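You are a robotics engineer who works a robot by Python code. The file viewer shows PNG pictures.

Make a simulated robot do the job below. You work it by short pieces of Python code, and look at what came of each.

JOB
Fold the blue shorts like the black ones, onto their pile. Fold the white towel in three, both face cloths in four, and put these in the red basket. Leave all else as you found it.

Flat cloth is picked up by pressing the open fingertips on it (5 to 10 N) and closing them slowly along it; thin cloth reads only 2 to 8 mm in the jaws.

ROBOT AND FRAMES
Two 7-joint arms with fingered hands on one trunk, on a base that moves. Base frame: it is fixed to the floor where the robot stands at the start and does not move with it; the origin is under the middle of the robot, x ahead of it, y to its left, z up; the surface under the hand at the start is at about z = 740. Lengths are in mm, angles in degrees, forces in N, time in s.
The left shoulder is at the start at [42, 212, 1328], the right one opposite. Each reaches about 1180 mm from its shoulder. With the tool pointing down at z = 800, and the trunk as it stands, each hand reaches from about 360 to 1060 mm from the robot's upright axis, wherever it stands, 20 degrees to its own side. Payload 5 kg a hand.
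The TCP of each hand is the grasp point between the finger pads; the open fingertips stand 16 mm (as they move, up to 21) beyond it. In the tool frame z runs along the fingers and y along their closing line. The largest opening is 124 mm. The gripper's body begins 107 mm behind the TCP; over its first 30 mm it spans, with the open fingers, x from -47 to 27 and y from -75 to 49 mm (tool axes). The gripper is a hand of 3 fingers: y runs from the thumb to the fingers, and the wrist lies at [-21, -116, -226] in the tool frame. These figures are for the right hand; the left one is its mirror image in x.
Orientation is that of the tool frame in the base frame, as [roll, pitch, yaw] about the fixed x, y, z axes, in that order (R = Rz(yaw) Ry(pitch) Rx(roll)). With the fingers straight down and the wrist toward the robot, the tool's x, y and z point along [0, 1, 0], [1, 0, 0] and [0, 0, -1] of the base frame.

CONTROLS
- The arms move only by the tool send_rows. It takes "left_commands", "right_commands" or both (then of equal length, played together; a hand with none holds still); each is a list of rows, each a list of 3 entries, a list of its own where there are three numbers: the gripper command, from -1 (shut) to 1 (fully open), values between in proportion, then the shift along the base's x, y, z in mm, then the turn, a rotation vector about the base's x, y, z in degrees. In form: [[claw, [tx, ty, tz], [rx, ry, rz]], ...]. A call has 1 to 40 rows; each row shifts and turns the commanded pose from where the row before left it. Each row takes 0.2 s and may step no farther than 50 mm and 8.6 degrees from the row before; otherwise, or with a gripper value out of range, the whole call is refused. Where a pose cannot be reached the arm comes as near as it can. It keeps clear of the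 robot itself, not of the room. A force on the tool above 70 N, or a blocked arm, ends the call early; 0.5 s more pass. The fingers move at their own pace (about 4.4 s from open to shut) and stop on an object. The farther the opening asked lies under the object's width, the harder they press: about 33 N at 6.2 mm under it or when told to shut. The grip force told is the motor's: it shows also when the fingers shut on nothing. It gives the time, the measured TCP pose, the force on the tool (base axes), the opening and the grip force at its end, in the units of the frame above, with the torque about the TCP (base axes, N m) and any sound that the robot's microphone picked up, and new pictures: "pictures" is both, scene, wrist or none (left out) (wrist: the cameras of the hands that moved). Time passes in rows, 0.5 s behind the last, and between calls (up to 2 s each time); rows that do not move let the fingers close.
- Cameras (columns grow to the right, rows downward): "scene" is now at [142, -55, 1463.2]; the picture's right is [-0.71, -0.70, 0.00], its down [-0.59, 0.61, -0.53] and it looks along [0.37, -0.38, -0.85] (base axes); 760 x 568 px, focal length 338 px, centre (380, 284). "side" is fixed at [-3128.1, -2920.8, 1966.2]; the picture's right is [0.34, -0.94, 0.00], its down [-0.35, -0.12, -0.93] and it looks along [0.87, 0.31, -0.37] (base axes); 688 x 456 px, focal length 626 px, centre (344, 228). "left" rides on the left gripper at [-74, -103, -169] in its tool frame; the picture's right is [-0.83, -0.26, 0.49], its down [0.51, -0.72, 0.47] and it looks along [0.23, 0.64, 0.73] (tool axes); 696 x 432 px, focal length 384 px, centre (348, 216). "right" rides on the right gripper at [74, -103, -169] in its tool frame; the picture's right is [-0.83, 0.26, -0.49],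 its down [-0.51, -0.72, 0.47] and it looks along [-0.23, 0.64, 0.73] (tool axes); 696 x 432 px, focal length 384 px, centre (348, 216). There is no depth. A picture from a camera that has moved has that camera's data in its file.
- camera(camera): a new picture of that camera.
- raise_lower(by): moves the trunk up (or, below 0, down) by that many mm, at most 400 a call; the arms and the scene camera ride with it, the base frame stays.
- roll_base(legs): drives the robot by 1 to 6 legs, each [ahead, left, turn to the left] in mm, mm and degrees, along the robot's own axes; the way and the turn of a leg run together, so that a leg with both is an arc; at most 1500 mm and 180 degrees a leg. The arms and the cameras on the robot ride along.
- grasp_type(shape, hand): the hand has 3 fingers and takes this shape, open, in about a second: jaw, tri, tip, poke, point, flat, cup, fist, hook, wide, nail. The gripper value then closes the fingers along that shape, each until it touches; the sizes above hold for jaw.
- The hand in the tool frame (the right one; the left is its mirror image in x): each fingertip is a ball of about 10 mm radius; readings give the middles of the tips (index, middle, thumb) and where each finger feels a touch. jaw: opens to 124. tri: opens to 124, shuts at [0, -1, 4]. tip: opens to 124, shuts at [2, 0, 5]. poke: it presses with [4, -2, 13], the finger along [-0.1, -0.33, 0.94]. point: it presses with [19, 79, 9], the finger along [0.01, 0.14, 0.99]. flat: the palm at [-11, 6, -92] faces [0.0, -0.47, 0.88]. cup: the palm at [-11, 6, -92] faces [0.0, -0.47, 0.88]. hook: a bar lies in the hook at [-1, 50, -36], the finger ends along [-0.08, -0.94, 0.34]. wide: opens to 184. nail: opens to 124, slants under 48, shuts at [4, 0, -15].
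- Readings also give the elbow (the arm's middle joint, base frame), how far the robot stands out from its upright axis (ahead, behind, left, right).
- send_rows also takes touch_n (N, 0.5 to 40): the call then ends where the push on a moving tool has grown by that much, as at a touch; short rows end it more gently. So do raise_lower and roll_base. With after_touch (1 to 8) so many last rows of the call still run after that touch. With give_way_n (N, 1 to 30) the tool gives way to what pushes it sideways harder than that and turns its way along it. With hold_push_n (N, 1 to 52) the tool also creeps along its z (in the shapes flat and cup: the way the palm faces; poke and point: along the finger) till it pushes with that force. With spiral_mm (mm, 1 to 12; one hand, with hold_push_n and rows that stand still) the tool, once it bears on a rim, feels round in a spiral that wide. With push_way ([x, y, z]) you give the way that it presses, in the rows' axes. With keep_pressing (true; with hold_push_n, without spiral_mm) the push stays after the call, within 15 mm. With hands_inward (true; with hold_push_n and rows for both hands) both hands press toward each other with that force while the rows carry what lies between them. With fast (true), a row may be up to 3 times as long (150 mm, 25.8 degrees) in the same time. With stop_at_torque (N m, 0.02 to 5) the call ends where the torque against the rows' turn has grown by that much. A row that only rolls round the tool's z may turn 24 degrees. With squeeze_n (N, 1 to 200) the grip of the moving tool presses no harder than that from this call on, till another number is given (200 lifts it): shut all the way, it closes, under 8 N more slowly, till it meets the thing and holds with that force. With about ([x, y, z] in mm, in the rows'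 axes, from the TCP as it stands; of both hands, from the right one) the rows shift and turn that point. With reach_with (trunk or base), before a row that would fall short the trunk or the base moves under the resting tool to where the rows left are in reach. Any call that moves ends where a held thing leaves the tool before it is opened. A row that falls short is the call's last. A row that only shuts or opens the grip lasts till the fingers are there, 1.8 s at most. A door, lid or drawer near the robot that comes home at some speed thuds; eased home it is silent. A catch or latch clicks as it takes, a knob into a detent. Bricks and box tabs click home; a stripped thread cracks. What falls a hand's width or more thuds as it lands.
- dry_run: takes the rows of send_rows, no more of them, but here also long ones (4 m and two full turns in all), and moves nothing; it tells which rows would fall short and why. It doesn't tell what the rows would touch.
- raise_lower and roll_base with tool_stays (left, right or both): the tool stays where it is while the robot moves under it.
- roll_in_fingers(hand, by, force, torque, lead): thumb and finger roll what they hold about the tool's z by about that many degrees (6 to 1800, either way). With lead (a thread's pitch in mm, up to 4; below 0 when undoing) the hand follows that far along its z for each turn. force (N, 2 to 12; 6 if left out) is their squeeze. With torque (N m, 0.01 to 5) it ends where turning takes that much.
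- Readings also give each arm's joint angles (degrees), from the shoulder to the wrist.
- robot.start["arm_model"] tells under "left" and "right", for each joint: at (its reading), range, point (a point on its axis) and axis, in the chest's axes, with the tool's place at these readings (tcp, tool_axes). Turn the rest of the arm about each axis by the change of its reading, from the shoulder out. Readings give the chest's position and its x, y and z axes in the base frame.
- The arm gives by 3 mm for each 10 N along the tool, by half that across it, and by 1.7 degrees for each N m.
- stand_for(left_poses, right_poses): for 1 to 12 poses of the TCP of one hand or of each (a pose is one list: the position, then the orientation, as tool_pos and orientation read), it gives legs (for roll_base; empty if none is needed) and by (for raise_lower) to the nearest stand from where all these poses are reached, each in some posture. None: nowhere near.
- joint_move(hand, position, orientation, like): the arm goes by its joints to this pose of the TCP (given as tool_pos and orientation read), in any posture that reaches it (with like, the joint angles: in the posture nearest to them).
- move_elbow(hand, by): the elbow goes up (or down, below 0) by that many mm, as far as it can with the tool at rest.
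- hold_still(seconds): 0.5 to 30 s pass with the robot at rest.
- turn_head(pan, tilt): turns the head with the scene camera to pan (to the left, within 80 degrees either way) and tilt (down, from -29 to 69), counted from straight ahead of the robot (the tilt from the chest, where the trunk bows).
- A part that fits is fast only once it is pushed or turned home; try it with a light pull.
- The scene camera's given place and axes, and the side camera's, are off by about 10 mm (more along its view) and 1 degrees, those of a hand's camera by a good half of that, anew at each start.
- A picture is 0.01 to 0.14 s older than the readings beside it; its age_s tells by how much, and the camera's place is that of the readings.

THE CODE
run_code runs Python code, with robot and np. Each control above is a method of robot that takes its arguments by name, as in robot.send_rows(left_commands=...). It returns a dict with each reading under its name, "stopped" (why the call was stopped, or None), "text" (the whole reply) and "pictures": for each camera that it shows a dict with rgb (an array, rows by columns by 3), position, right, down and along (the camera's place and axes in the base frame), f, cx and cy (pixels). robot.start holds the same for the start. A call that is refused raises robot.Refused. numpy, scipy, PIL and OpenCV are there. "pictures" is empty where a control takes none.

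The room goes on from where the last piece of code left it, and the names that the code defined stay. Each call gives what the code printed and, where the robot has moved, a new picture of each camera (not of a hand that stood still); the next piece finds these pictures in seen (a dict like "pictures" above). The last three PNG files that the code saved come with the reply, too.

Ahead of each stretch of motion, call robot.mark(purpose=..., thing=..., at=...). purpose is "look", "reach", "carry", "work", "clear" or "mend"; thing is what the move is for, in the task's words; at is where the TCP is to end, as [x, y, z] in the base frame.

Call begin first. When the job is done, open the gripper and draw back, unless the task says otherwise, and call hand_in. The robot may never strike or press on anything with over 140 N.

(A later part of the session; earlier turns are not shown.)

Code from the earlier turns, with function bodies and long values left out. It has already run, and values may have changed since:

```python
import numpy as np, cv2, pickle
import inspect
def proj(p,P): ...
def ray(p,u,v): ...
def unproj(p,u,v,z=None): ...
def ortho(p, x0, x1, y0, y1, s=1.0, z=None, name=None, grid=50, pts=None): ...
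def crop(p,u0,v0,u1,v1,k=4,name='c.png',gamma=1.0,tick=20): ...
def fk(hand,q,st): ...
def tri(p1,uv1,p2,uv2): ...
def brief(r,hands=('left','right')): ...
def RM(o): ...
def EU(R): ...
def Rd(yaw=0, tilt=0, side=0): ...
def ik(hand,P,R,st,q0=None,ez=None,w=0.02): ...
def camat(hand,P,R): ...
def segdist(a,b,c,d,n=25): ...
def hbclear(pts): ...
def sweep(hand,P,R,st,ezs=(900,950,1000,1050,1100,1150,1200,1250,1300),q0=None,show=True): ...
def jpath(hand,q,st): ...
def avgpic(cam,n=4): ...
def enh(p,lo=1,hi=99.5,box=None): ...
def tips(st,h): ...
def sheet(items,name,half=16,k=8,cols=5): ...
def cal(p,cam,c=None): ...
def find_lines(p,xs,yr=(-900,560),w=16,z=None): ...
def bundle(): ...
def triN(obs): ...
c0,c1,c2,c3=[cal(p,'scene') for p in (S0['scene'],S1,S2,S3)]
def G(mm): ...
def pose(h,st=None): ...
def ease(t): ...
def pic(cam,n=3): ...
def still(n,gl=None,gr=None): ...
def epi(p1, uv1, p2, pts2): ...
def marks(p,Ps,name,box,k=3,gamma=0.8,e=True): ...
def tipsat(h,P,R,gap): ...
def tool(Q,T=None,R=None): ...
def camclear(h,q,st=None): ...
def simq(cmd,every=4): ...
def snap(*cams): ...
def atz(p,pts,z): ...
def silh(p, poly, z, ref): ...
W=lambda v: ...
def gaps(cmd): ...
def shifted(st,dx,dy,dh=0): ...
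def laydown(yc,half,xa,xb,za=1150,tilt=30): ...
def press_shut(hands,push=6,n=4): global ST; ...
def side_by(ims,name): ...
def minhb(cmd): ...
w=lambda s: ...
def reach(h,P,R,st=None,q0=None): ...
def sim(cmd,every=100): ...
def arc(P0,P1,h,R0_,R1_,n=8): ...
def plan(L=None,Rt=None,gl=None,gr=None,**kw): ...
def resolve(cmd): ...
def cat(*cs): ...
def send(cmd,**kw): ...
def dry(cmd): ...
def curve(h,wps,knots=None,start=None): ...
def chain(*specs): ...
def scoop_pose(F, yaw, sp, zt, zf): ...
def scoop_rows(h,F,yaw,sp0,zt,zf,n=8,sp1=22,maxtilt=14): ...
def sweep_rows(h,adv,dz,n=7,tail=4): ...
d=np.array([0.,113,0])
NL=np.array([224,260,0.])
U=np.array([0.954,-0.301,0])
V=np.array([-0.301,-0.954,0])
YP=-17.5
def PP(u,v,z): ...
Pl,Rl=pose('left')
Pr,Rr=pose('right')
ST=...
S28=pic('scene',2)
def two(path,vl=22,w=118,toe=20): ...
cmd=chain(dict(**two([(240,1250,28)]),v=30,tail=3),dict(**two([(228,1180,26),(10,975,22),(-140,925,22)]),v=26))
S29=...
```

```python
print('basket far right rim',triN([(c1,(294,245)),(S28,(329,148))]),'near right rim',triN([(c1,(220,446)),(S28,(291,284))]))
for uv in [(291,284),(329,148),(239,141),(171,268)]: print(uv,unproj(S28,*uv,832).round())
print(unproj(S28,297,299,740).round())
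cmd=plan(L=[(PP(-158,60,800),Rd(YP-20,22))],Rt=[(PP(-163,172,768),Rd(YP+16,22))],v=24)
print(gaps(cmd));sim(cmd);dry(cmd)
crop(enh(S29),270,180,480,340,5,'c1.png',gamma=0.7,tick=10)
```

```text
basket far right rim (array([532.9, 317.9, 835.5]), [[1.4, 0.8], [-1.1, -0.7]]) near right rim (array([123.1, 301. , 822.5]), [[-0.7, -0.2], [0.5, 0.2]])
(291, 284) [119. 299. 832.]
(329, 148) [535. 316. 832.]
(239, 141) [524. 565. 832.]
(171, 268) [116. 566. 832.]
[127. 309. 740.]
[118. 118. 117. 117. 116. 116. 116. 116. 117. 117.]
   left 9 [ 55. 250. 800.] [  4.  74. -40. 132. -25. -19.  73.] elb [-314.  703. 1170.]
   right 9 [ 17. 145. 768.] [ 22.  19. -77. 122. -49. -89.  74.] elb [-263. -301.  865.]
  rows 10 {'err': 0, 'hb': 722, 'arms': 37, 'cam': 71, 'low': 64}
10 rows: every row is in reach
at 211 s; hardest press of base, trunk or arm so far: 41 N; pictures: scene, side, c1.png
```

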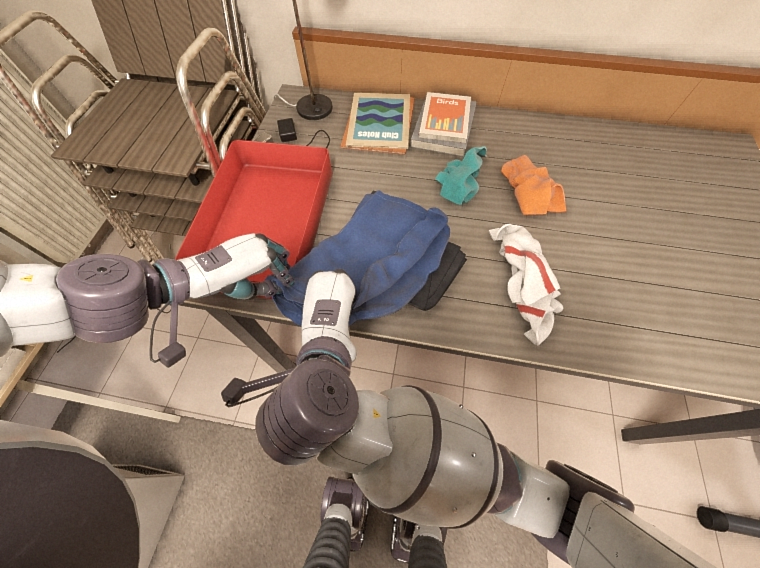

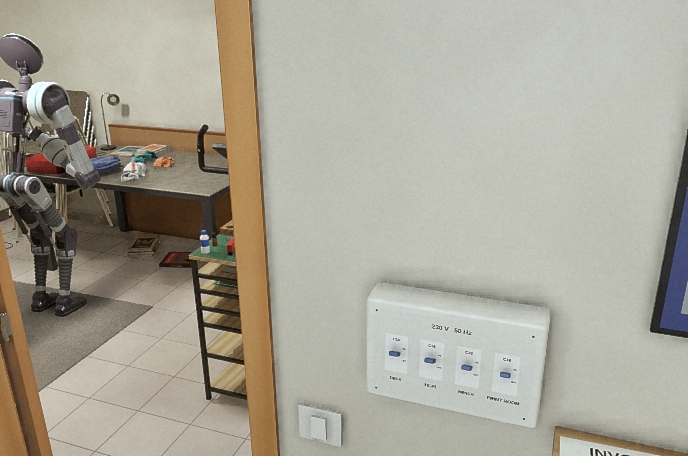

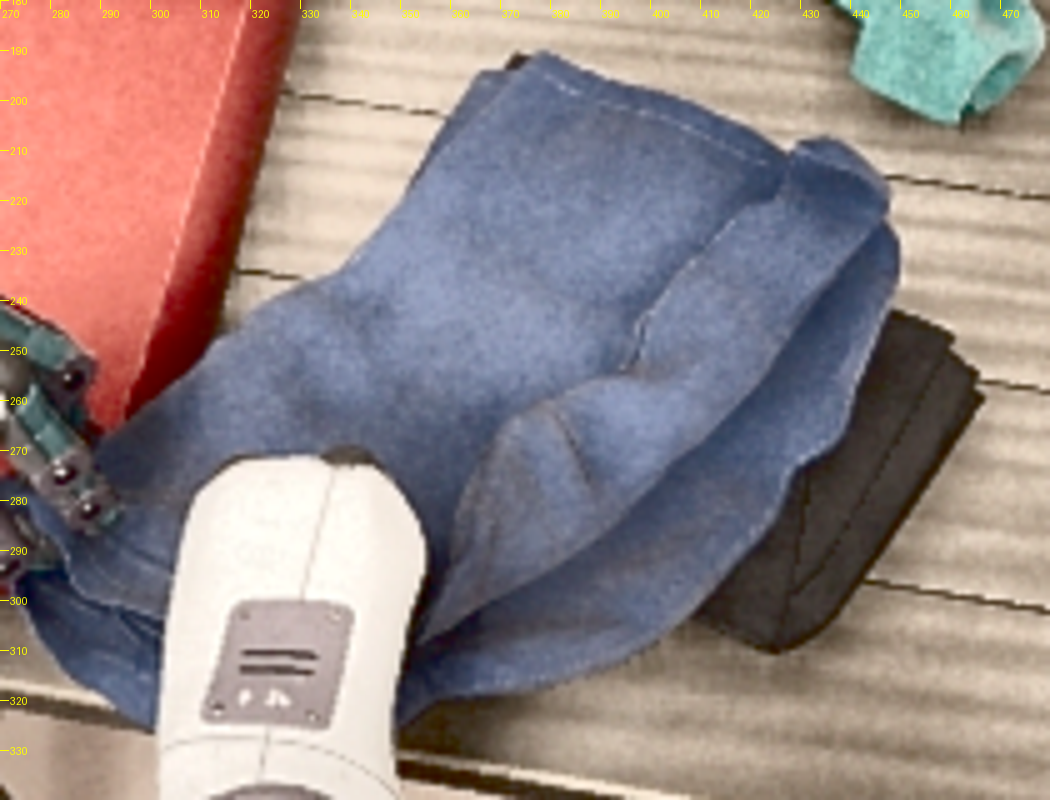

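```python
robot.mark(purpose='mend',thing='blue shorts',at=[17,145,768])
Rr=Rd(YP+16,22);Pr=PP(-163,172,768)
cmd=chain(dict(L=[(PP(-158,60,800),Rd(YP-20,22))],Rt=[(Pr,Rr)],v=26),still(1,gr=G(38)),
          dict(Rt=[(Pr+[-30,-6,22],Rr),(Pr+[0,-50,110],Rd(-10,12)),((190,10,890),Rd(-10,5))],v=34))
if sim(cmd):
    send(cmd)
    S30,A30,L30=snap('scene','right','left')
    ortho(S30,-50,520,-150,350,1.6,z=770,name='o.png',pts=[PP(0,0,0),PP(0,264,0),PP(256,0,0),PP(256,183,0),PP(190,277,0)])
```

```text
left 25 [ 55. 250. 800.] [  4.  74. -40. 132. -25. -19.  73.] elb [-314.  703. 1170.]
   right 25 [190.  10. 890.] [  32.   19.  -44.  129.  -11. -102.   52.] elb [-164. -307.  887.]
  rows 26 {'err': 0, 'hb': 695, 'arms': 37, 'cam': 71, 'low': 61}
t 218.4 stopped: None | base [-348.8, 38.9, -0.3] chest [-323.8, 37.5, 1332.2]
  left pos [56.0, 250.2, 800.1] ori [157.8, -0.3, 52.6] F [-0.5, -0.4, -0.1] gap 0.0 gf 32.6 elb [-317.0, 702.1, 1167.3] q [3.0, 73.6, -38.6, 131.7, -25.0, -19.1, 72.0]
  right pos [190.2, 10.0, 890.1] ori [174.7, -0.4, 79.9] F [-0.5, 0.2, 0.0] gap 38.9 gf 0.1 elb [-204.0, -260.0, 865.1] q [26.6, 13.0, -37.3, 129.3, -15.7, -99.2, 44.1]
  > left joints allow a turn about the tool's z of: [20.0, -140.0]
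  > right joints allow a turn about the tool's z of: [70.0, -280.0]
  > hardest press of base, trunk or arm so far: 41 N
  > stops so far: 1
at 219 s; hardest press of base, trunk or arm so far: 41 N; pictures: scene, right, left, side, o.png
```

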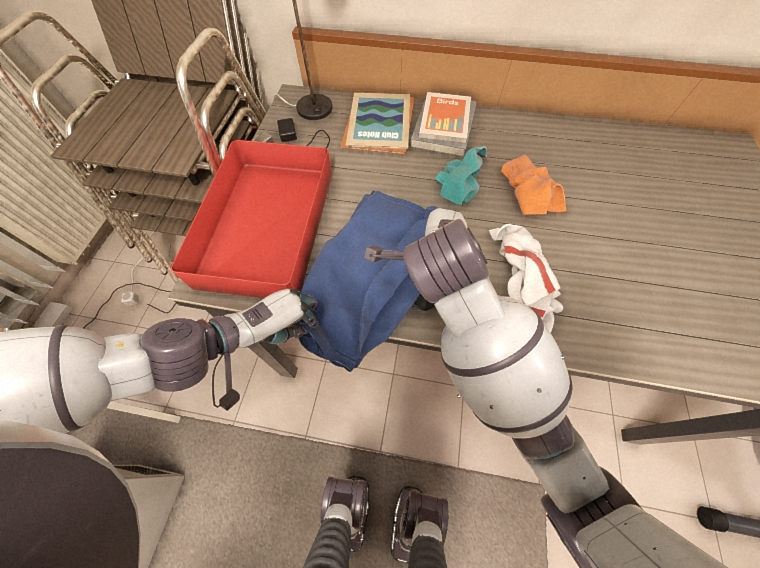

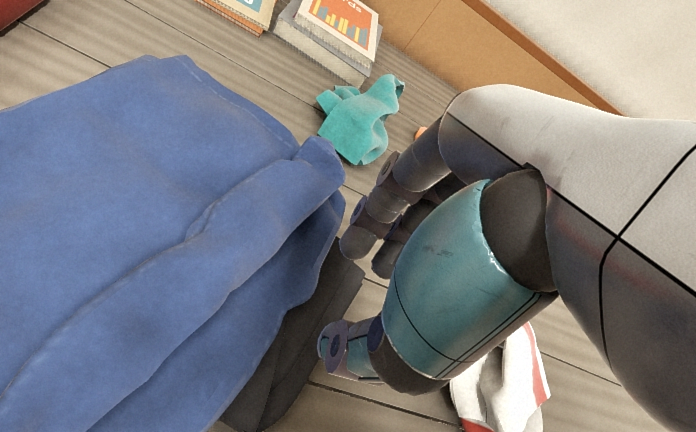

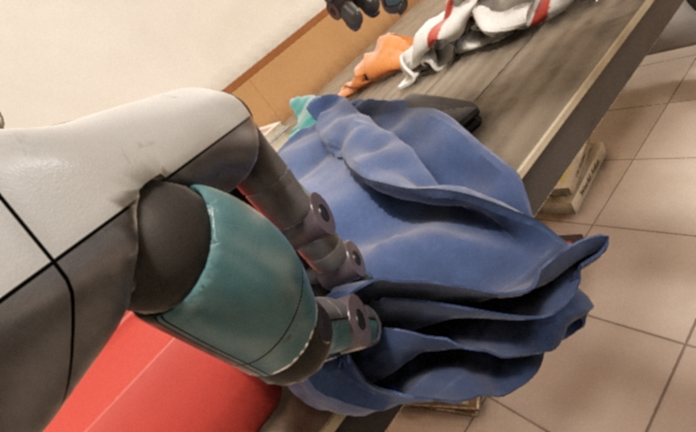

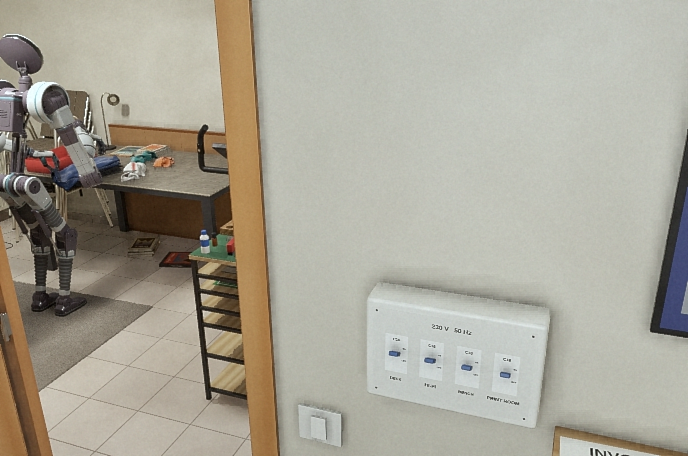

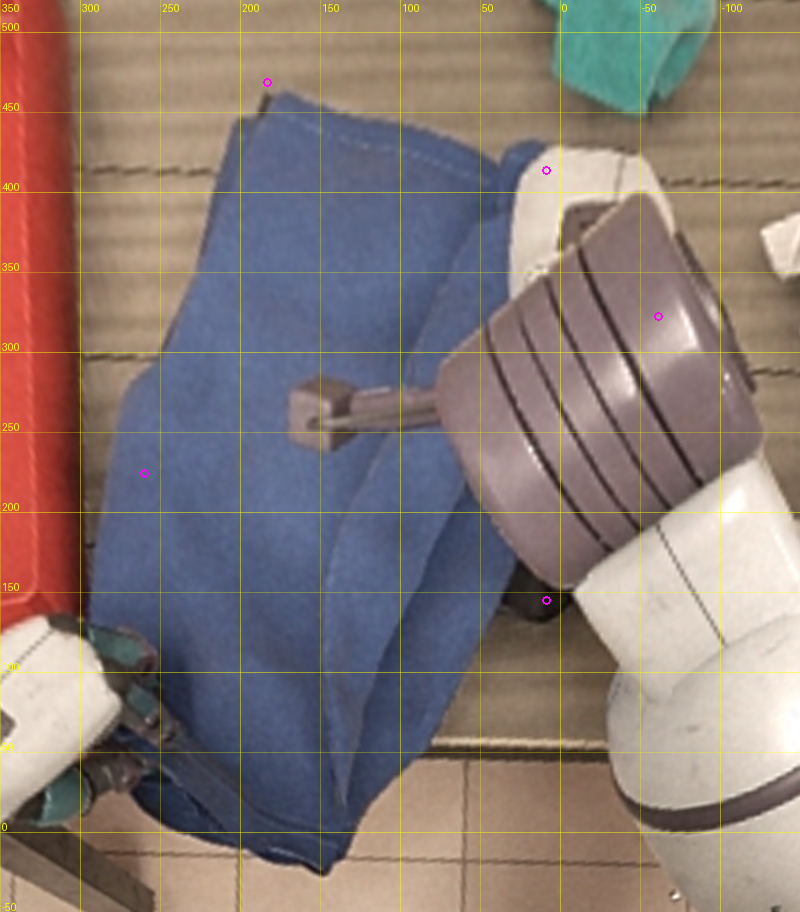

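```python
eA=[(0,398),(40,352),(80,312),(130,272),(185,240),(205,208),(250,178),(293,158)]
eL=[(520,222),(470,197),(430,192),(385,186),(355,172),(340,150),(325,130)]
for uv in [(500,208),(470,197),(430,192),(385,186),(355,172),(338,150)]:
    e=epi(L30,uv,A30,eA);Q=e[0];print(uv,e,'u,v',((Q-NL)@U).round(),((Q-NL)@V).round())
for uv in [(110,415),(150,380),(228,293),(280,248),(343,180)]: Q=unproj(A30,*uv,778);print('fold',Q.round(),((Q-NL)@U).round(),((Q-NL)@V).round())
for uv in [(215,425),(280,315),(312,295),(345,205)]: Q=unproj(A30,*uv,768);print('lower edge',Q.round(),((Q-NL)@U).round(),((Q-NL)@V).round())
side_by([crop(enh(A30),100,100,380,400,2,'c1.png',gamma=0.7),crop(enh(L30),270,70,620,370,2,'c1.png',gamma=0.7)],'c1.png')
```

```text
(500, 208) (array([102.3, 130.8, 737.6]), np.float64(82.4), array([  0., 398.])) u,v -77.0 160.0
(470, 197) (array([109.7, 132.6, 751.4]), np.float64(62.3), array([  0., 398.])) u,v -71.0 156.0
(430, 192) (array([120. , 138.5, 765.1]), np.float64(33.4), array([  0., 398.])) u,v -63.0 147.0
(385, 186) (array([128.1, 147. , 785.4]), np.float64(0.8), array([  0., 398.])) u,v -57.0 137.0
(355, 172) (array([181.9, 133.1, 789.4]), np.float64(0.0), array([ 89., 305.])) u,v -2.0 134.0
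(338, 150) (array([249.7,  98.8, 793. ]), np.float64(0.1), array([189., 233.])) u,v 73.0 146.0
fold [132.  98. 778.] -39.0 183.0
fold [153.  85. 778.] -15.0 188.0
fold [223.  57. 778.] 60.0 194.0
fold [278.  26. 778.] 122.0 207.0
fold [395. -26. 778.] 250.0 221.0
lower edge [139.  38. 768.] -14.0 237.0
lower edge [224.  11. 768.] 75.0 238.0
lower edge [251. -14. 768.] 108.0 254.0
lower edge [371. -37. 768.] 229.0 239.0
at 219 s; hardest press of base, trunk or arm so far: 41 N; pictures: c1.png
```

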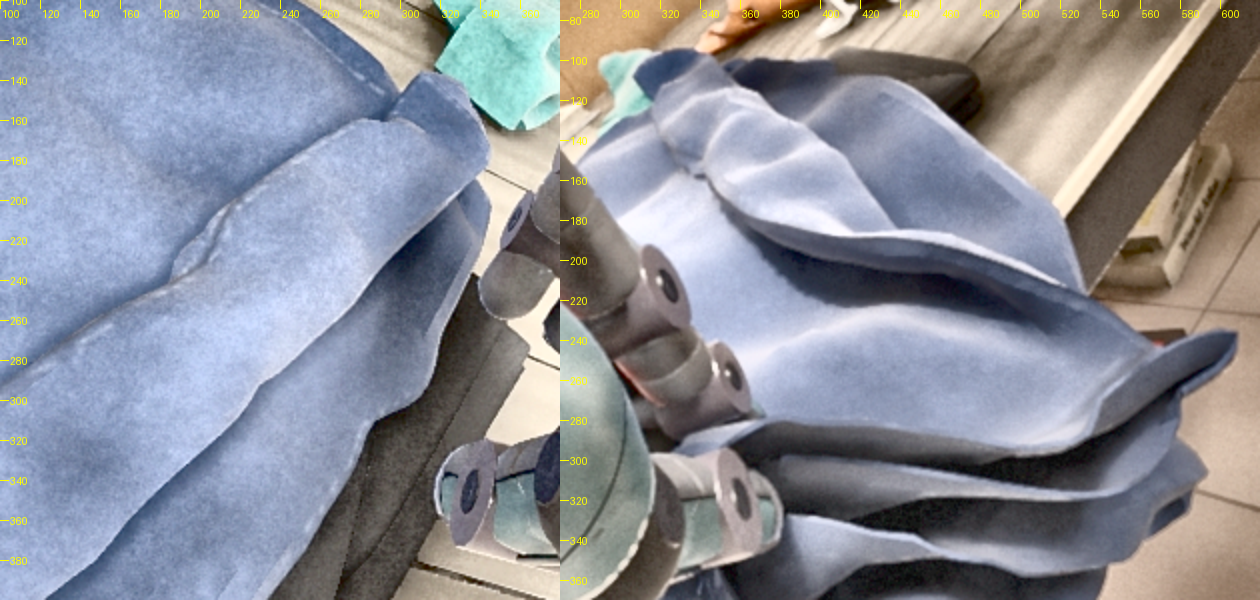

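```python
Rs=Rd(YP+90,-3)
robot.mark(purpose='mend',thing='blue shorts',at=PP(105,164,795).round().tolist())
cmd=chain(dict(Rt=[(PP(95,172,850),Rd(45,0)),(PP(105,163,818),Rs),(PP(105,163,795),Rs)],gr=G(33),v=30))
if sim(cmd):
    send(cmd)
    A31,L31=snap('right','left')
    send({'right_commands':sweep_rows('right',-15,1,n=6,tail=3)})
    print(ST['right_fingertips'])
    A32,L32=snap('right','left')
    side_by([crop(enh(p),180,180,480,420,2,'c1.png',gamma=0.7) for p in (A31,A32)],'c1.png')
    side_by([crop(enh(p),270,60,470,220,3,'c2.png',gamma=0.7) for p in (L31,L32)],'c2.png')
```

```text
right 14 [275.  73. 795.] [ 47.  21. -43.  98.  51. -74. -28.] elb [ -58. -325.  943.]
  rows 15 {'err': 0, 'hb': 666, 'arms': 188, 'cam': 53, 'low': 68}
t 222.0 stopped: None | base [-348.8, 38.9, -0.3] chest [-324.0, 37.7, 1332.5]
  right pos [275.2, 72.9, 794.2] ori [-176.9, 0.0, 162.4] F [-0.3, 0.2, 0.5] gap 29.6 gf 6.0 elb [-54.0, -330.0, 949.1] q [48.1, 22.0, -44.9, 97.7, 52.2, -73.3, -26.9]
  > right joints allow a turn about the tool's z of: [150.0, -170.0]
  > hardest press of base, trunk or arm so far: 41 N
  > stops so far: 1
t 224.4 stopped: None | base [-348.8, 38.9, -0.3] chest [-324.2, 37.6, 1332.5]
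  right pos [270.9, 58.6, 795.6] ori [-176.9, 0.0, 162.4] F [0.2, 0.9, 0.7] gap 3.7 gf 33.4 elb [-61.2, -342.9, 950.0] q [47.5, 23.5, -44.3, 99.1, 53.0, -73.4, -27.2]
  > right joints allow a turn about the tool's z of: [160.0, -170.0]
  > hardest press of base, trunk or arm so far: 41 N
  > stops so far: 1
[[6.4, 14.3, 4.8], [-17.1, 6.3, 2.3], [2.6, -5.1, -0.1]]
at 225 s; hardest press of base, trunk or arm so far: 41 N; pictures: scene, right, side, c1.png, c2.png
```

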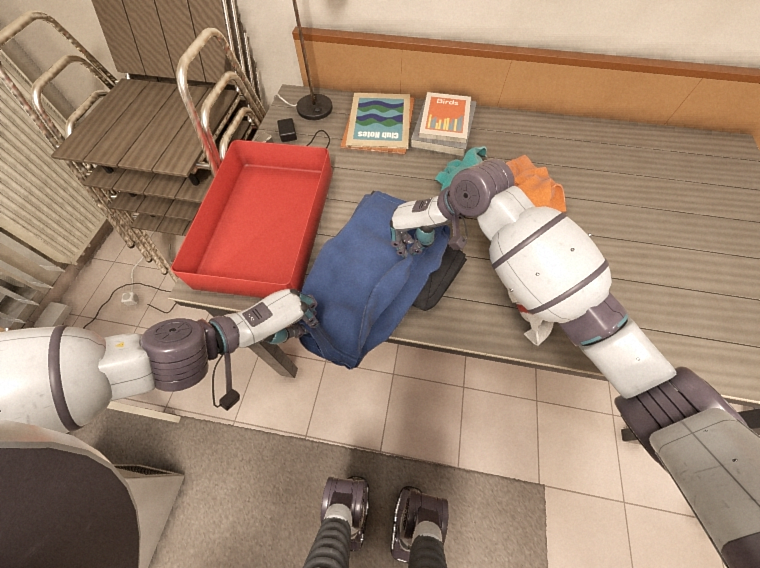

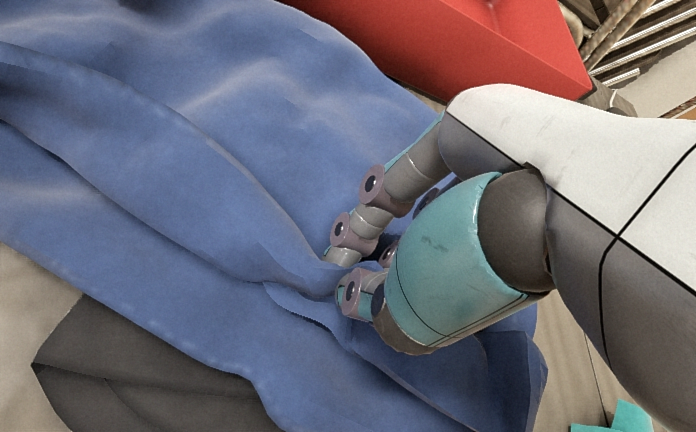

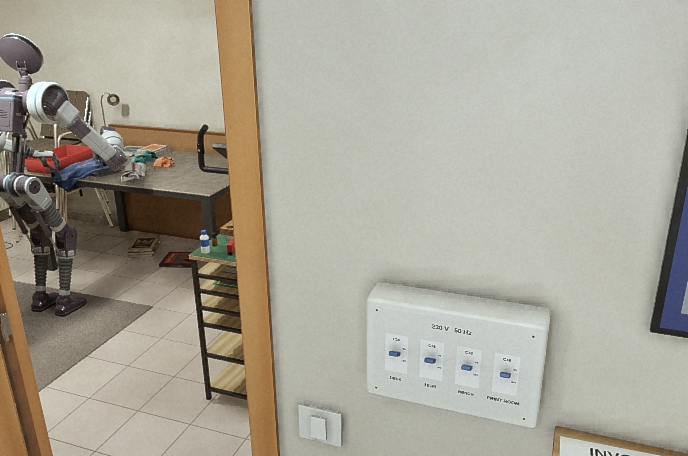

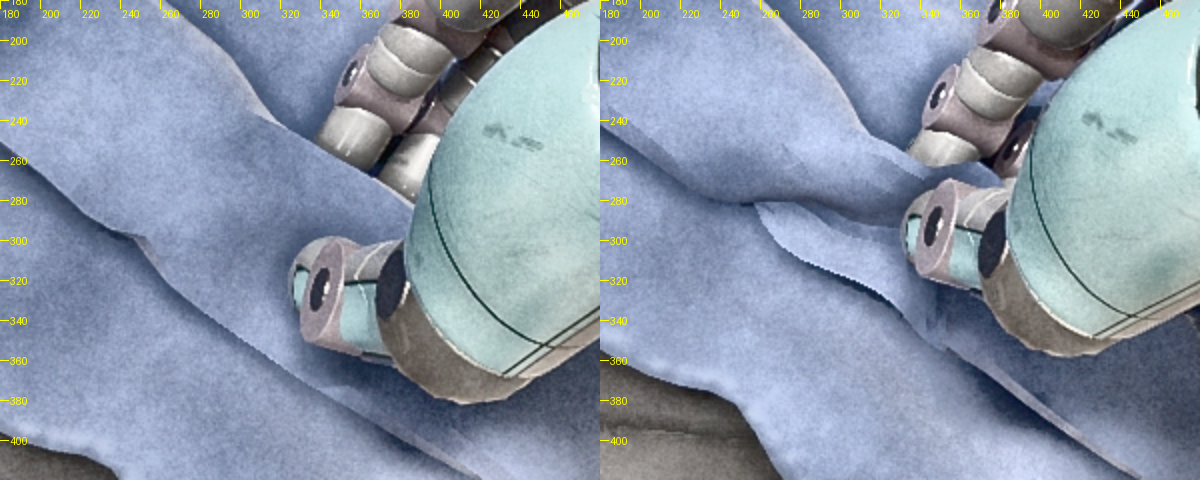

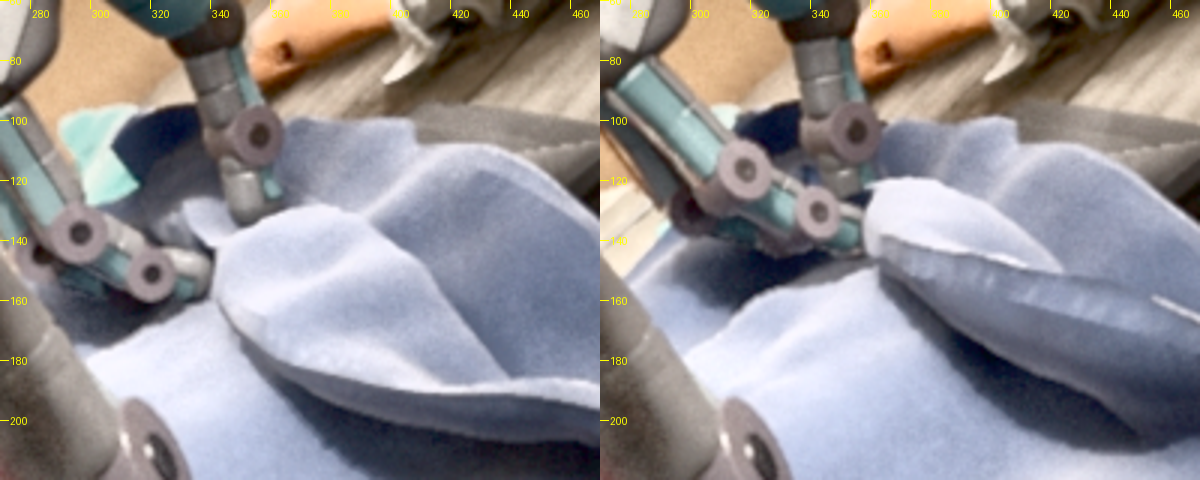

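```python
S=snap('scene','right','left')
from PIL import Image
for k in S: Image.fromarray(S[k]['rgb']).save(f'now_{k}.png')
brief(ST,['left','right'])
import inspect
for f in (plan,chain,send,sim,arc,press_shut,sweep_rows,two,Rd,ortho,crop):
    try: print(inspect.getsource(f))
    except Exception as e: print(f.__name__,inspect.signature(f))
```

```text
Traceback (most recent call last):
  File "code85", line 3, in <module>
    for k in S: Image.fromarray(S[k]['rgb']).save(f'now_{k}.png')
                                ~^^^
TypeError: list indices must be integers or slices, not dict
at 226 s; hardest press of base, trunk or arm so far: 41 N; pictures: none, as the robot has not moved
```

```python
print(type(S),len(S),S[0].keys())
for k,p in zip(('scene','right','left'),S): Image.fromarray(p['rgb']).save(f'now_{k}.png')
brief(ST,['left','right'])
import inspect
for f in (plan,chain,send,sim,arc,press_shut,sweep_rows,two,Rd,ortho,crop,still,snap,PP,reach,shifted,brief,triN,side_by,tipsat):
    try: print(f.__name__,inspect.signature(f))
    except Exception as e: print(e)
```

```text
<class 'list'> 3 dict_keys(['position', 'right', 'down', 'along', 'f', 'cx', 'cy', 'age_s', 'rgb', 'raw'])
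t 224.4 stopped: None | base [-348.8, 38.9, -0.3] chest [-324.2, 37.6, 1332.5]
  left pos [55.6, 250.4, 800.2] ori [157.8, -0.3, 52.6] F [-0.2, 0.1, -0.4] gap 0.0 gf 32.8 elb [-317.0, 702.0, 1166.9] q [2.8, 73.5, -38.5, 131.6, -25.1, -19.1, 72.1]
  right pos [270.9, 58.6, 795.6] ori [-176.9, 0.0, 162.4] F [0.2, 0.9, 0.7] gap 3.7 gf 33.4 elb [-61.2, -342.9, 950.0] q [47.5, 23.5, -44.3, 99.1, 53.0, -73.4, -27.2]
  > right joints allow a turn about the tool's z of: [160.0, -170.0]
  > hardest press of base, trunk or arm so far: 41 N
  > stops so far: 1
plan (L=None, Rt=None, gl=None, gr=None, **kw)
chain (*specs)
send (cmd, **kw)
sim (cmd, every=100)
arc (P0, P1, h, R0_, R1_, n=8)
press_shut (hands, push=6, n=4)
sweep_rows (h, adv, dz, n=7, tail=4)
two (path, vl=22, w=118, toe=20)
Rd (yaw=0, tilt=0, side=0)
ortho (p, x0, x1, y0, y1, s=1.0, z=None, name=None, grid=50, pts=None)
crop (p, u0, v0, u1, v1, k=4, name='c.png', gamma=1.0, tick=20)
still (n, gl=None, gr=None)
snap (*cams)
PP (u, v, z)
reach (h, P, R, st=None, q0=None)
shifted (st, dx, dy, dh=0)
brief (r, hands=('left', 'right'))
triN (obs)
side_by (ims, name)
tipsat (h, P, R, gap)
at 226 s; hardest press of base, trunk or arm so far: 41 N; pictures: now_scene.png, now_right.png, now_left.png
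```

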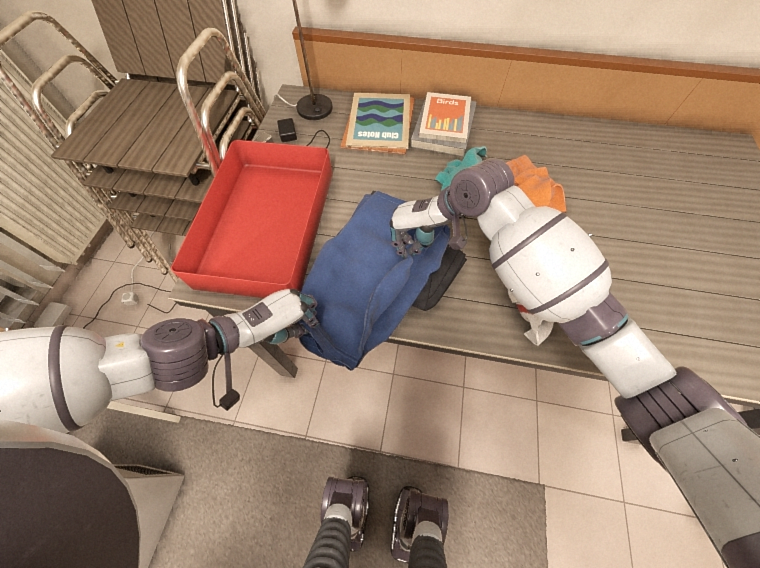

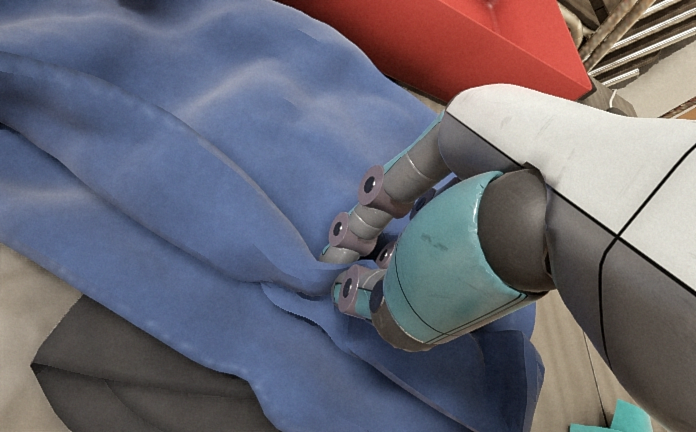

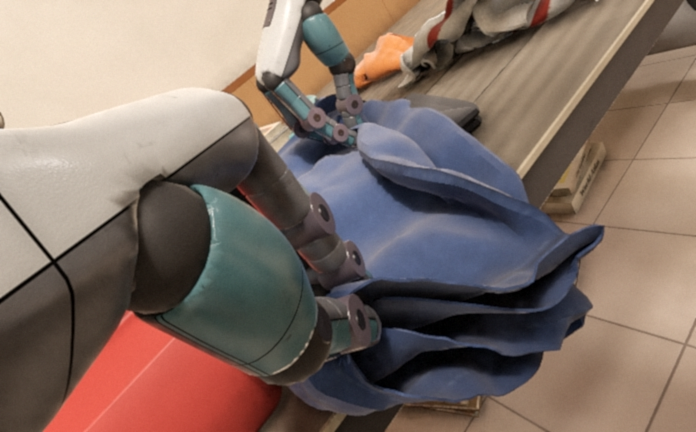

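```python
crop(S[0],280,170,490,380,k=4,name='c.png',gamma=0.8)
P0,R0=pose('right')
print(P0,PP(105,245,795), PP(105,178,795))
import dis
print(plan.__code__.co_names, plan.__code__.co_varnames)
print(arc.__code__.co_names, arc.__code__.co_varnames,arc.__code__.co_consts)
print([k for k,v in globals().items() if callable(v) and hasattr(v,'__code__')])
```

```text
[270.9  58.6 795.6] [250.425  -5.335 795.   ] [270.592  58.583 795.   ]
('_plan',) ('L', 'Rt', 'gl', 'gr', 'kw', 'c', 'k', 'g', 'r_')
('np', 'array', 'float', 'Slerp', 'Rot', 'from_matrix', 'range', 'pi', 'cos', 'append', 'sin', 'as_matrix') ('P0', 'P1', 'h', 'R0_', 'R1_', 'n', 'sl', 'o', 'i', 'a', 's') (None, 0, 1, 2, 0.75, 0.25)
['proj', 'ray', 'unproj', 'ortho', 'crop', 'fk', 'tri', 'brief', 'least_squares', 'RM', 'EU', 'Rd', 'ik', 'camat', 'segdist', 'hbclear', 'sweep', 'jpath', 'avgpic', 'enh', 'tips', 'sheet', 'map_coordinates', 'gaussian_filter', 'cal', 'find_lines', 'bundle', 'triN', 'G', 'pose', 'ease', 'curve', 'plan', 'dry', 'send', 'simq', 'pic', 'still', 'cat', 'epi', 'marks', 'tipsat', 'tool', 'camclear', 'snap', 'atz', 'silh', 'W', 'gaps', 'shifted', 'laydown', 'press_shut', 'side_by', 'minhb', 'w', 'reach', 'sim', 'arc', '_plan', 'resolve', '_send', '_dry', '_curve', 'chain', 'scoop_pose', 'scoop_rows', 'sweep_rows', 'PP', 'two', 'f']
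at 226 s; hardest press of base, trunk or arm so far: 41 N; pictures: c.png
```

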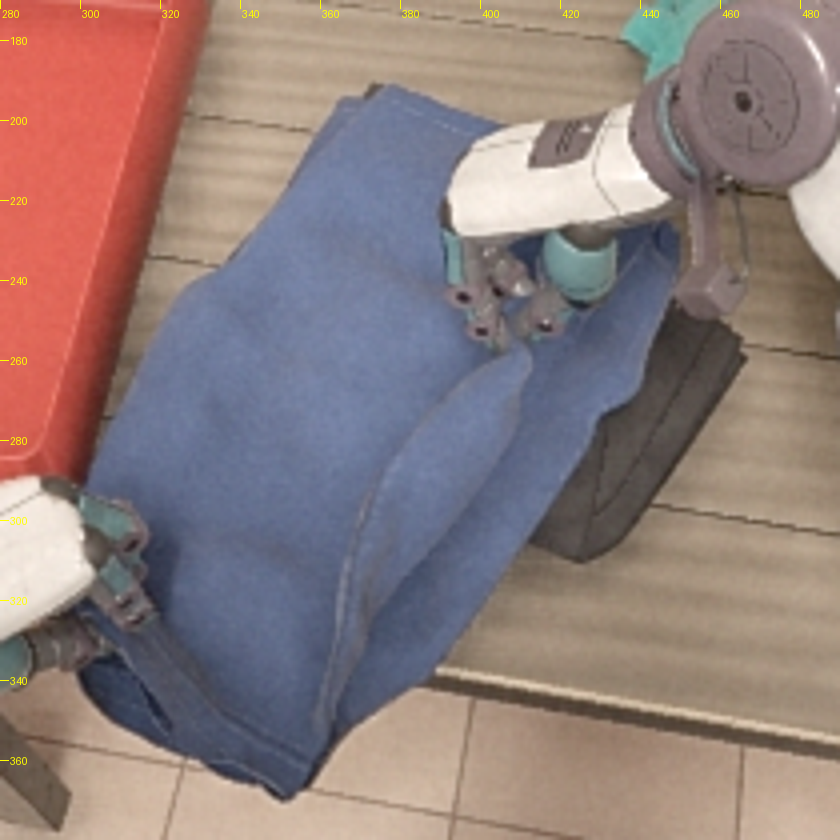

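```python
P0,R0=pose('right')
P1=PP(103,240,800)
cmd=plan(Rt=arc(P0,P1,32,R0,Rd(72.5,-3)),v=22,knots=np.linspace(0,1,9))
print(len(cmd['right_commands']), cmd.keys())
if sim(cmd):
    robot.mark(purpose='work',thing='blue shorts',at=[float(x) for x in P1])
    send(cmd); brief(ST,['right'])
    S=snap('scene','right','left'); crop(S[0],280,170,490,380,k=4,name='c.png',gamma=0.8)
```

```text
13 dict_keys(['right_commands'])
   right 12 [250.   0. 800.] [ 61.  24. -56.  87.  79. -99. -93.] elb [  18. -342. 1014.]
  rows 13 {'err': 0, 'hb': 644, 'arms': 214, 'cam': -26, 'low': 153}
t 228.7 stopped: None | base [-348.8, 38.9, -0.3] chest [-324.3, 37.6, 1332.5]
  right pos [249.2, 0.2, 801.0] ori [-174.0, 0.3, -125.1] F [-1.3, 2.8, 0.4] gap 0.0 gf 33.0 elb [17.8, -344.0, 1016.0] q [61.4, 24.3, -56.2, 87.1, 79.2, -98.5, -93.4]
  > right joints allow a turn about the tool's z of: [240.0, -110.0]
  > hardest press of base, trunk or arm so far: 41 N
  > stops so far: 1
t 228.7 stopped: None | base [-348.8, 38.9, -0.3] chest [-324.3, 37.6, 1332.5]
  right pos [249.2, 0.2, 801.0] ori [-174.0, 0.3, -125.1] F [-1.3, 2.8, 0.4] gap 0.0 gf 33.0 elb [17.8, -344.0, 1016.0] q [61.4, 24.3, -56.2, 87.1, 79.2, -98.5, -93.4]
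  > right joints allow a turn about the tool's z of: [240.0, -110.0]
  > hardest press of base, trunk or arm so far: 41 N
  > stops so far: 1
at 229 s; hardest press of base, trunk or arm so far: 41 N; pictures: scene, right, side, c.png
```

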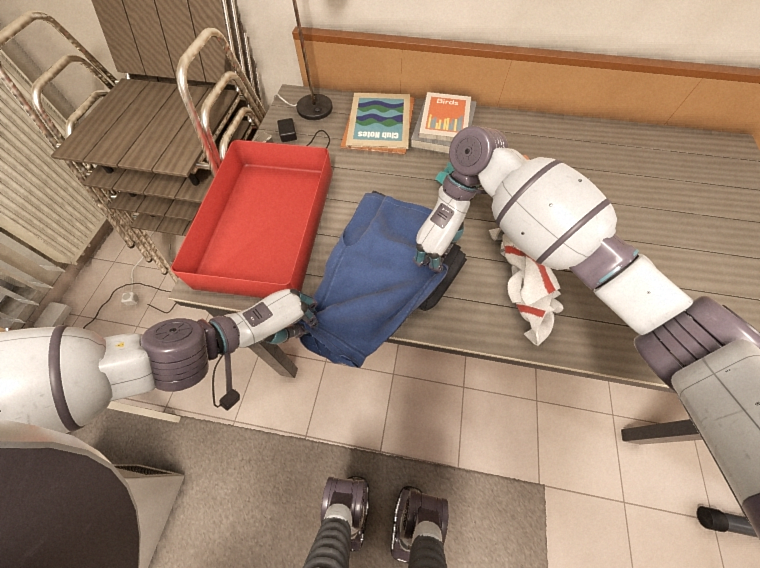

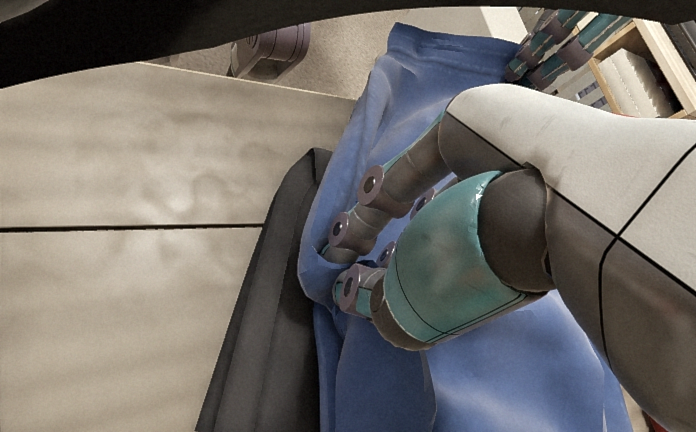

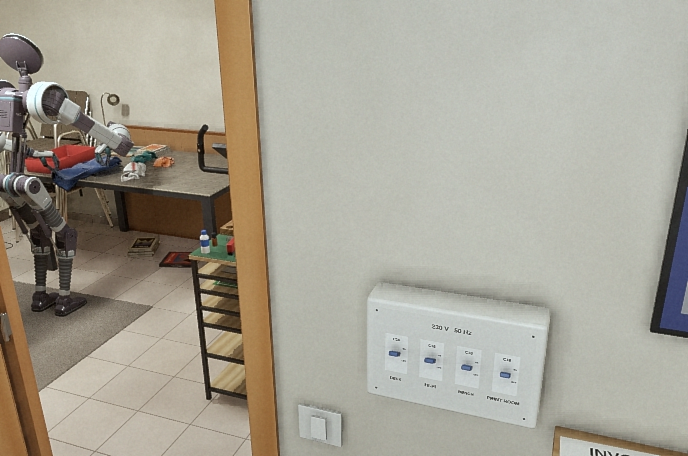

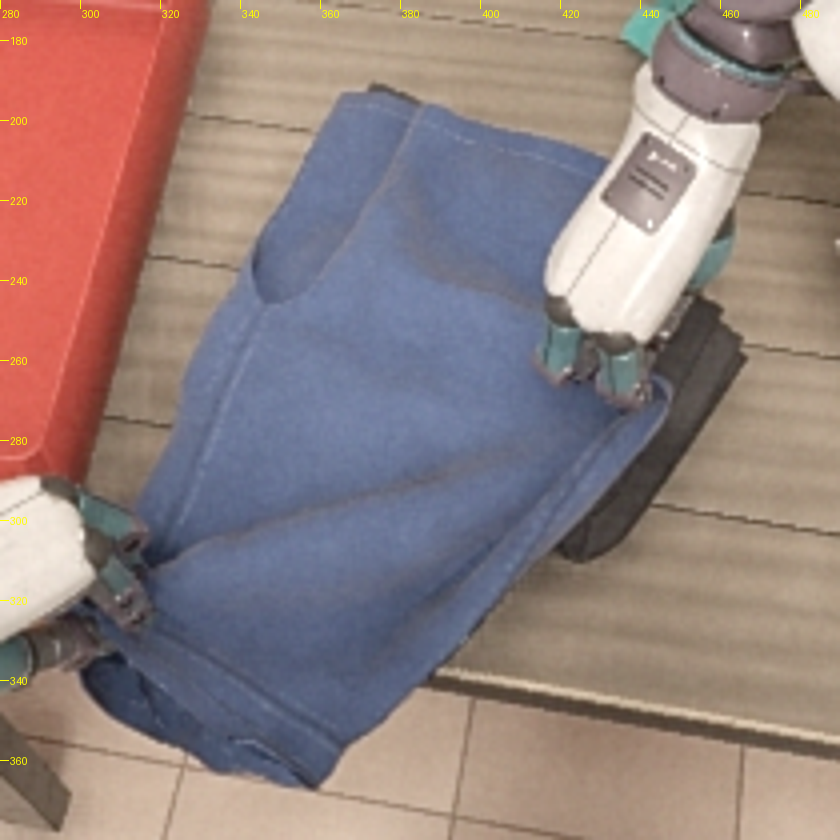

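```python
R0=np.array([[0,1,0],[1,0,0],[0,0,-1.]])
print(EU(Rd(72.5,-3)))
import types,builtins
used=set()
def names(c):
    s=set(c.co_names)
    for k in c.co_consts:
        if isinstance(k,types.CodeType): s|=names(k)
    return s
for k,v in list(globals().items()):
    if isinstance(v,types.FunctionType) and v.__globals__ is globals():
        for n in names(v.__code__):
            if n in globals() and not isinstance(globals()[n],(types.FunctionType,types.ModuleType,type)): used.add((n,))
print(sorted(x[0] for x in used))
for k,v in list(globals().items()):
    if isinstance(v,types.FunctionType) and v.__globals__ is globals():
        print(k,[n for n in names(v.__code__) if (n,) in used], end='; ')
S=snap('scene','right','left')
side_by([Image.fromarray(enh(S[1])) if isinstance(enh(S[1]),np.ndarray) else enh(S[1]), Image.fromarray(S[2]['rgb'])],'a.png') if False else None
Image.fromarray(S[2]['rgb']).resize((1392,864),Image.LANCZOS).save('l.png')
Image.fromarray(S[1]['rgb']).resize((1392,864),Image.LANCZOS).save('r.png')
```

```text
[-177.     0.   162.5]
['AM', 'CAL', 'CAMT', 'GRIP', 'HB', 'KN', 'LN', 'NL', 'PT', 'PZ', 'R0', 'Rg', 'ST', 'T', 'Tg', 'U', 'V', 'VP', 'XS', 'YP', 'ZPRI', 'ZT', 'half', 'items', 'robot', 'views', 'x', 'yc']
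proj []; ray []; unproj ['ZT']; ortho ['ZT']; crop []; fk ['T', 'AM']; tri []; brief []; RM []; EU []; Rd ['R0']; ik ['T', 'x', 'AM']; camat ['CAMT']; segdist []; hbclear ['HB']; sweep []; jpath []; avgpic ['robot']; enh []; tips ['T']; sheet []; cal ['CAL']; find_lines ['ZT']; bundle ['ZPRI', 'CAL', 'views', 'XS', 'items', 'PZ', 'x', 'ZT', 'KN', 'LN', 'PT']; triN []; G []; pose ['ST']; ease []; curve ['VP']; plan []; dry []; send []; simq ['ST', 'items']; pic []; still []; cat []; epi []; marks []; tipsat []; tool ['Tg', 'Rg']; camclear ['CAMT', 'ST']; snap ['robot']; atz []; silh []; W ['Tg', 'Rg']; gaps []; shifted ['T']; laydown []; press_shut ['GRIP', 'robot', 'ST']; side_by []; minhb ['ST']; w ['yc', 'half']; reach ['ST']; sim ['ZT', 'ST']; arc []; _plan ['GRIP', 'items']; resolve ['GRIP', 'items']; _send ['GRIP', 'robot', 'ST', 'items']; _dry ['items', 'robot']; _curve []; chain ['VP', 'items']; scoop_pose []; scoop_rows ['T']; sweep_rows []; PP ['V', 'NL', 'U']; two ['YP']; f []; names []; v [];
at 230 s; hardest press of base, trunk or arm so far: 41 N; pictures: l.png, r.png
```

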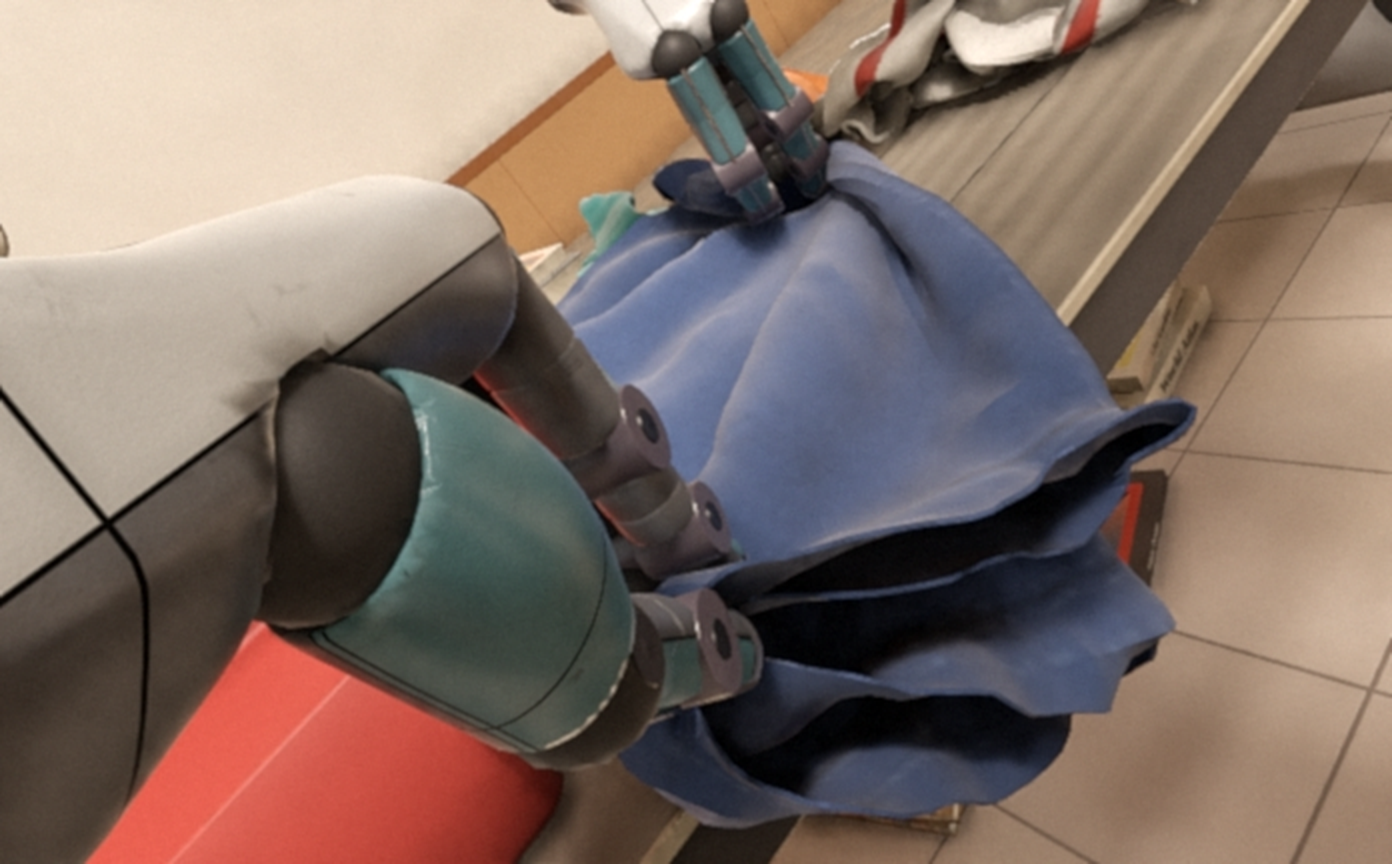

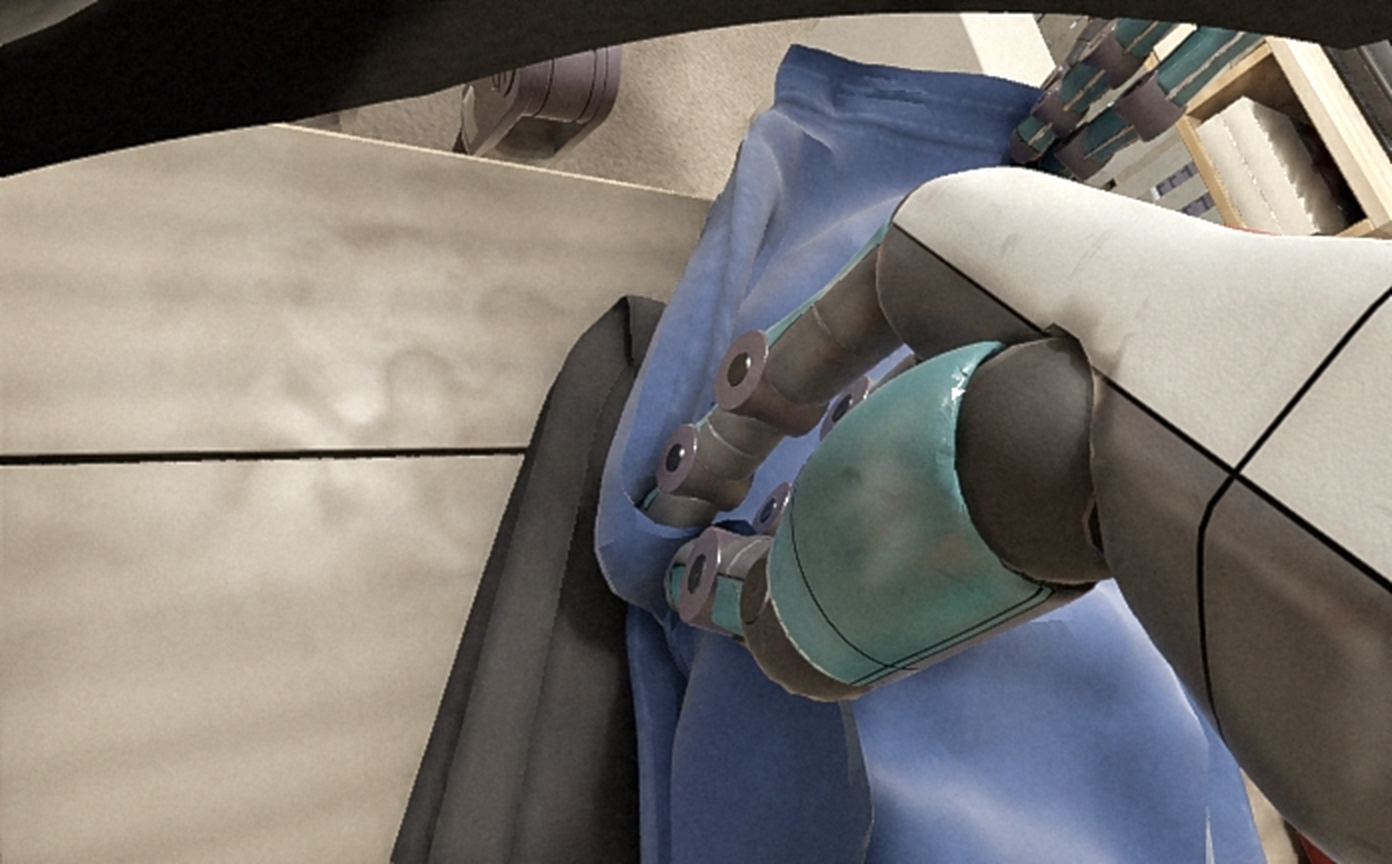

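```python
pA,rA=pose('right')
goal=np.array([70,40,890.])
cmd=chain(dict(Rt=[(pA+[0,0,2],rA)],gr=G(34),v=2,tail=4),
          dict(Rt=[(pA+[-4,0,55],Rd(135,-5)),((170,10,895),Rd(75,5)),(goal,Rd(15,20))],gr=G(60)))
print(len(cmd['right_commands']))
print(np.round(np.array([[r[0]]+list(r[1])+list(r[2]) for r in cmd['right_commands']]),1))
print(sim(cmd,5))
```

```text
29
[[ -0.5   0.    0.    1.    0.    0.    0. ]
 [ -0.5   0.    0.    1.    0.    0.    0. ]
 [ -0.5   0.    0.    0.    0.    0.    0. ]
 [ -0.5   0.    0.    0.    0.    0.    0. ]
 [ -0.5   0.    0.    0.    0.    0.    0. ]
 [ -0.5   0.    0.    0.    0.    0.    0. ]
 [ -0.   -0.2   0.    4.1   0.    0.1  -0.7]
 [ -0.   -0.6   0.   13.1   0.1   0.2  -2. ]
 [ -0.   -1.3   0.   21.    0.1   0.3  -3.3]
 [ -0.   -2.3   0.   15.8   0.3   0.4  -4.6]
 [ -0.   -4.1   0.2   7.8   1.    0.3  -5.9]
 [ -0.   -6.7   0.6   8.1   1.2   0.3  -7.2]
 [ -0.   -8.6   0.9   7.    1.3   0.3  -7.6]
 [ -0.   -9.9   1.2   5.6   1.3   0.3  -7.6]
 [ -0.  -10.8   1.5   4.2   1.3   0.3  -7.6]
 [ -0.  -11.3   1.7   2.9   1.3   0.3  -7.6]
 [ -0.  -11.4   1.8   1.7   1.3   0.3  -7.6]
 [ -0.  -11.1   1.8   0.6   1.3   0.3  -7.6]
 [ -0.  -11.    2.1  -0.    1.4  -1.2  -7.4]
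 [ -0.  -11.4   2.7  -0.1   1.4  -1.4  -7.4]
 [ -0.  -11.8   3.2  -0.2   1.4  -1.4  -7.4]
 [ -0.  -12.2   3.6  -0.3   1.4  -1.4  -7.4]
 [ -0.  -12.6   4.   -0.6   1.4  -1.4  -7.4]
 [ -0.  -12.4   4.2  -0.8   1.3  -1.3  -7.1]
 [ -0.  -10.4   3.6  -0.9   1.1  -1.1  -5.8]
 [ -0.   -8.3   2.9  -0.8   0.8  -0.8  -4.5]
 [ -0.   -6.    2.1  -0.7   0.6  -0.6  -3.2]
 [ -0.   -3.6   1.3  -0.5   0.4  -0.4  -1.9]
 [ -0.   -1.2   0.4  -0.2   0.1  -0.1  -0.6]]
   right 4 [249.   0. 803.] [ 61.  24. -56.  87.  79. -99. -93.] elb [  19. -345. 1017.]
   right 9 [245.   0. 857.] [ 61.  26. -52.  93.  82. -98. -80.] elb [  15. -361. 1022.]
   right 14 [205.   5. 890.] [ 50.  33. -41. 110.  75. -83. -47.] elb [ -62. -413.  989.]
   right 19 [149.  15. 895.] [ 30.  34. -32. 130.  46. -71. -10.] elb [-187. -425.  935.]
   right 24 [ 89.  33. 892.] [  6.  19. -31. 142.  -3. -69.  13.] elb [-368. -311.  871.]
   right 28 [ 70.  40. 890.] [ -1.  12. -33. 143. -19. -66.  19.] elb [-432. -258.  871.]
  rows 29 {'err': 0, 'hb': 563, 'arms': 152, 'cam': -32, 'low': 71}
True
at 230 s; hardest press of base, trunk or arm so far: 41 N; pictures: none, as the robot has not moved
```

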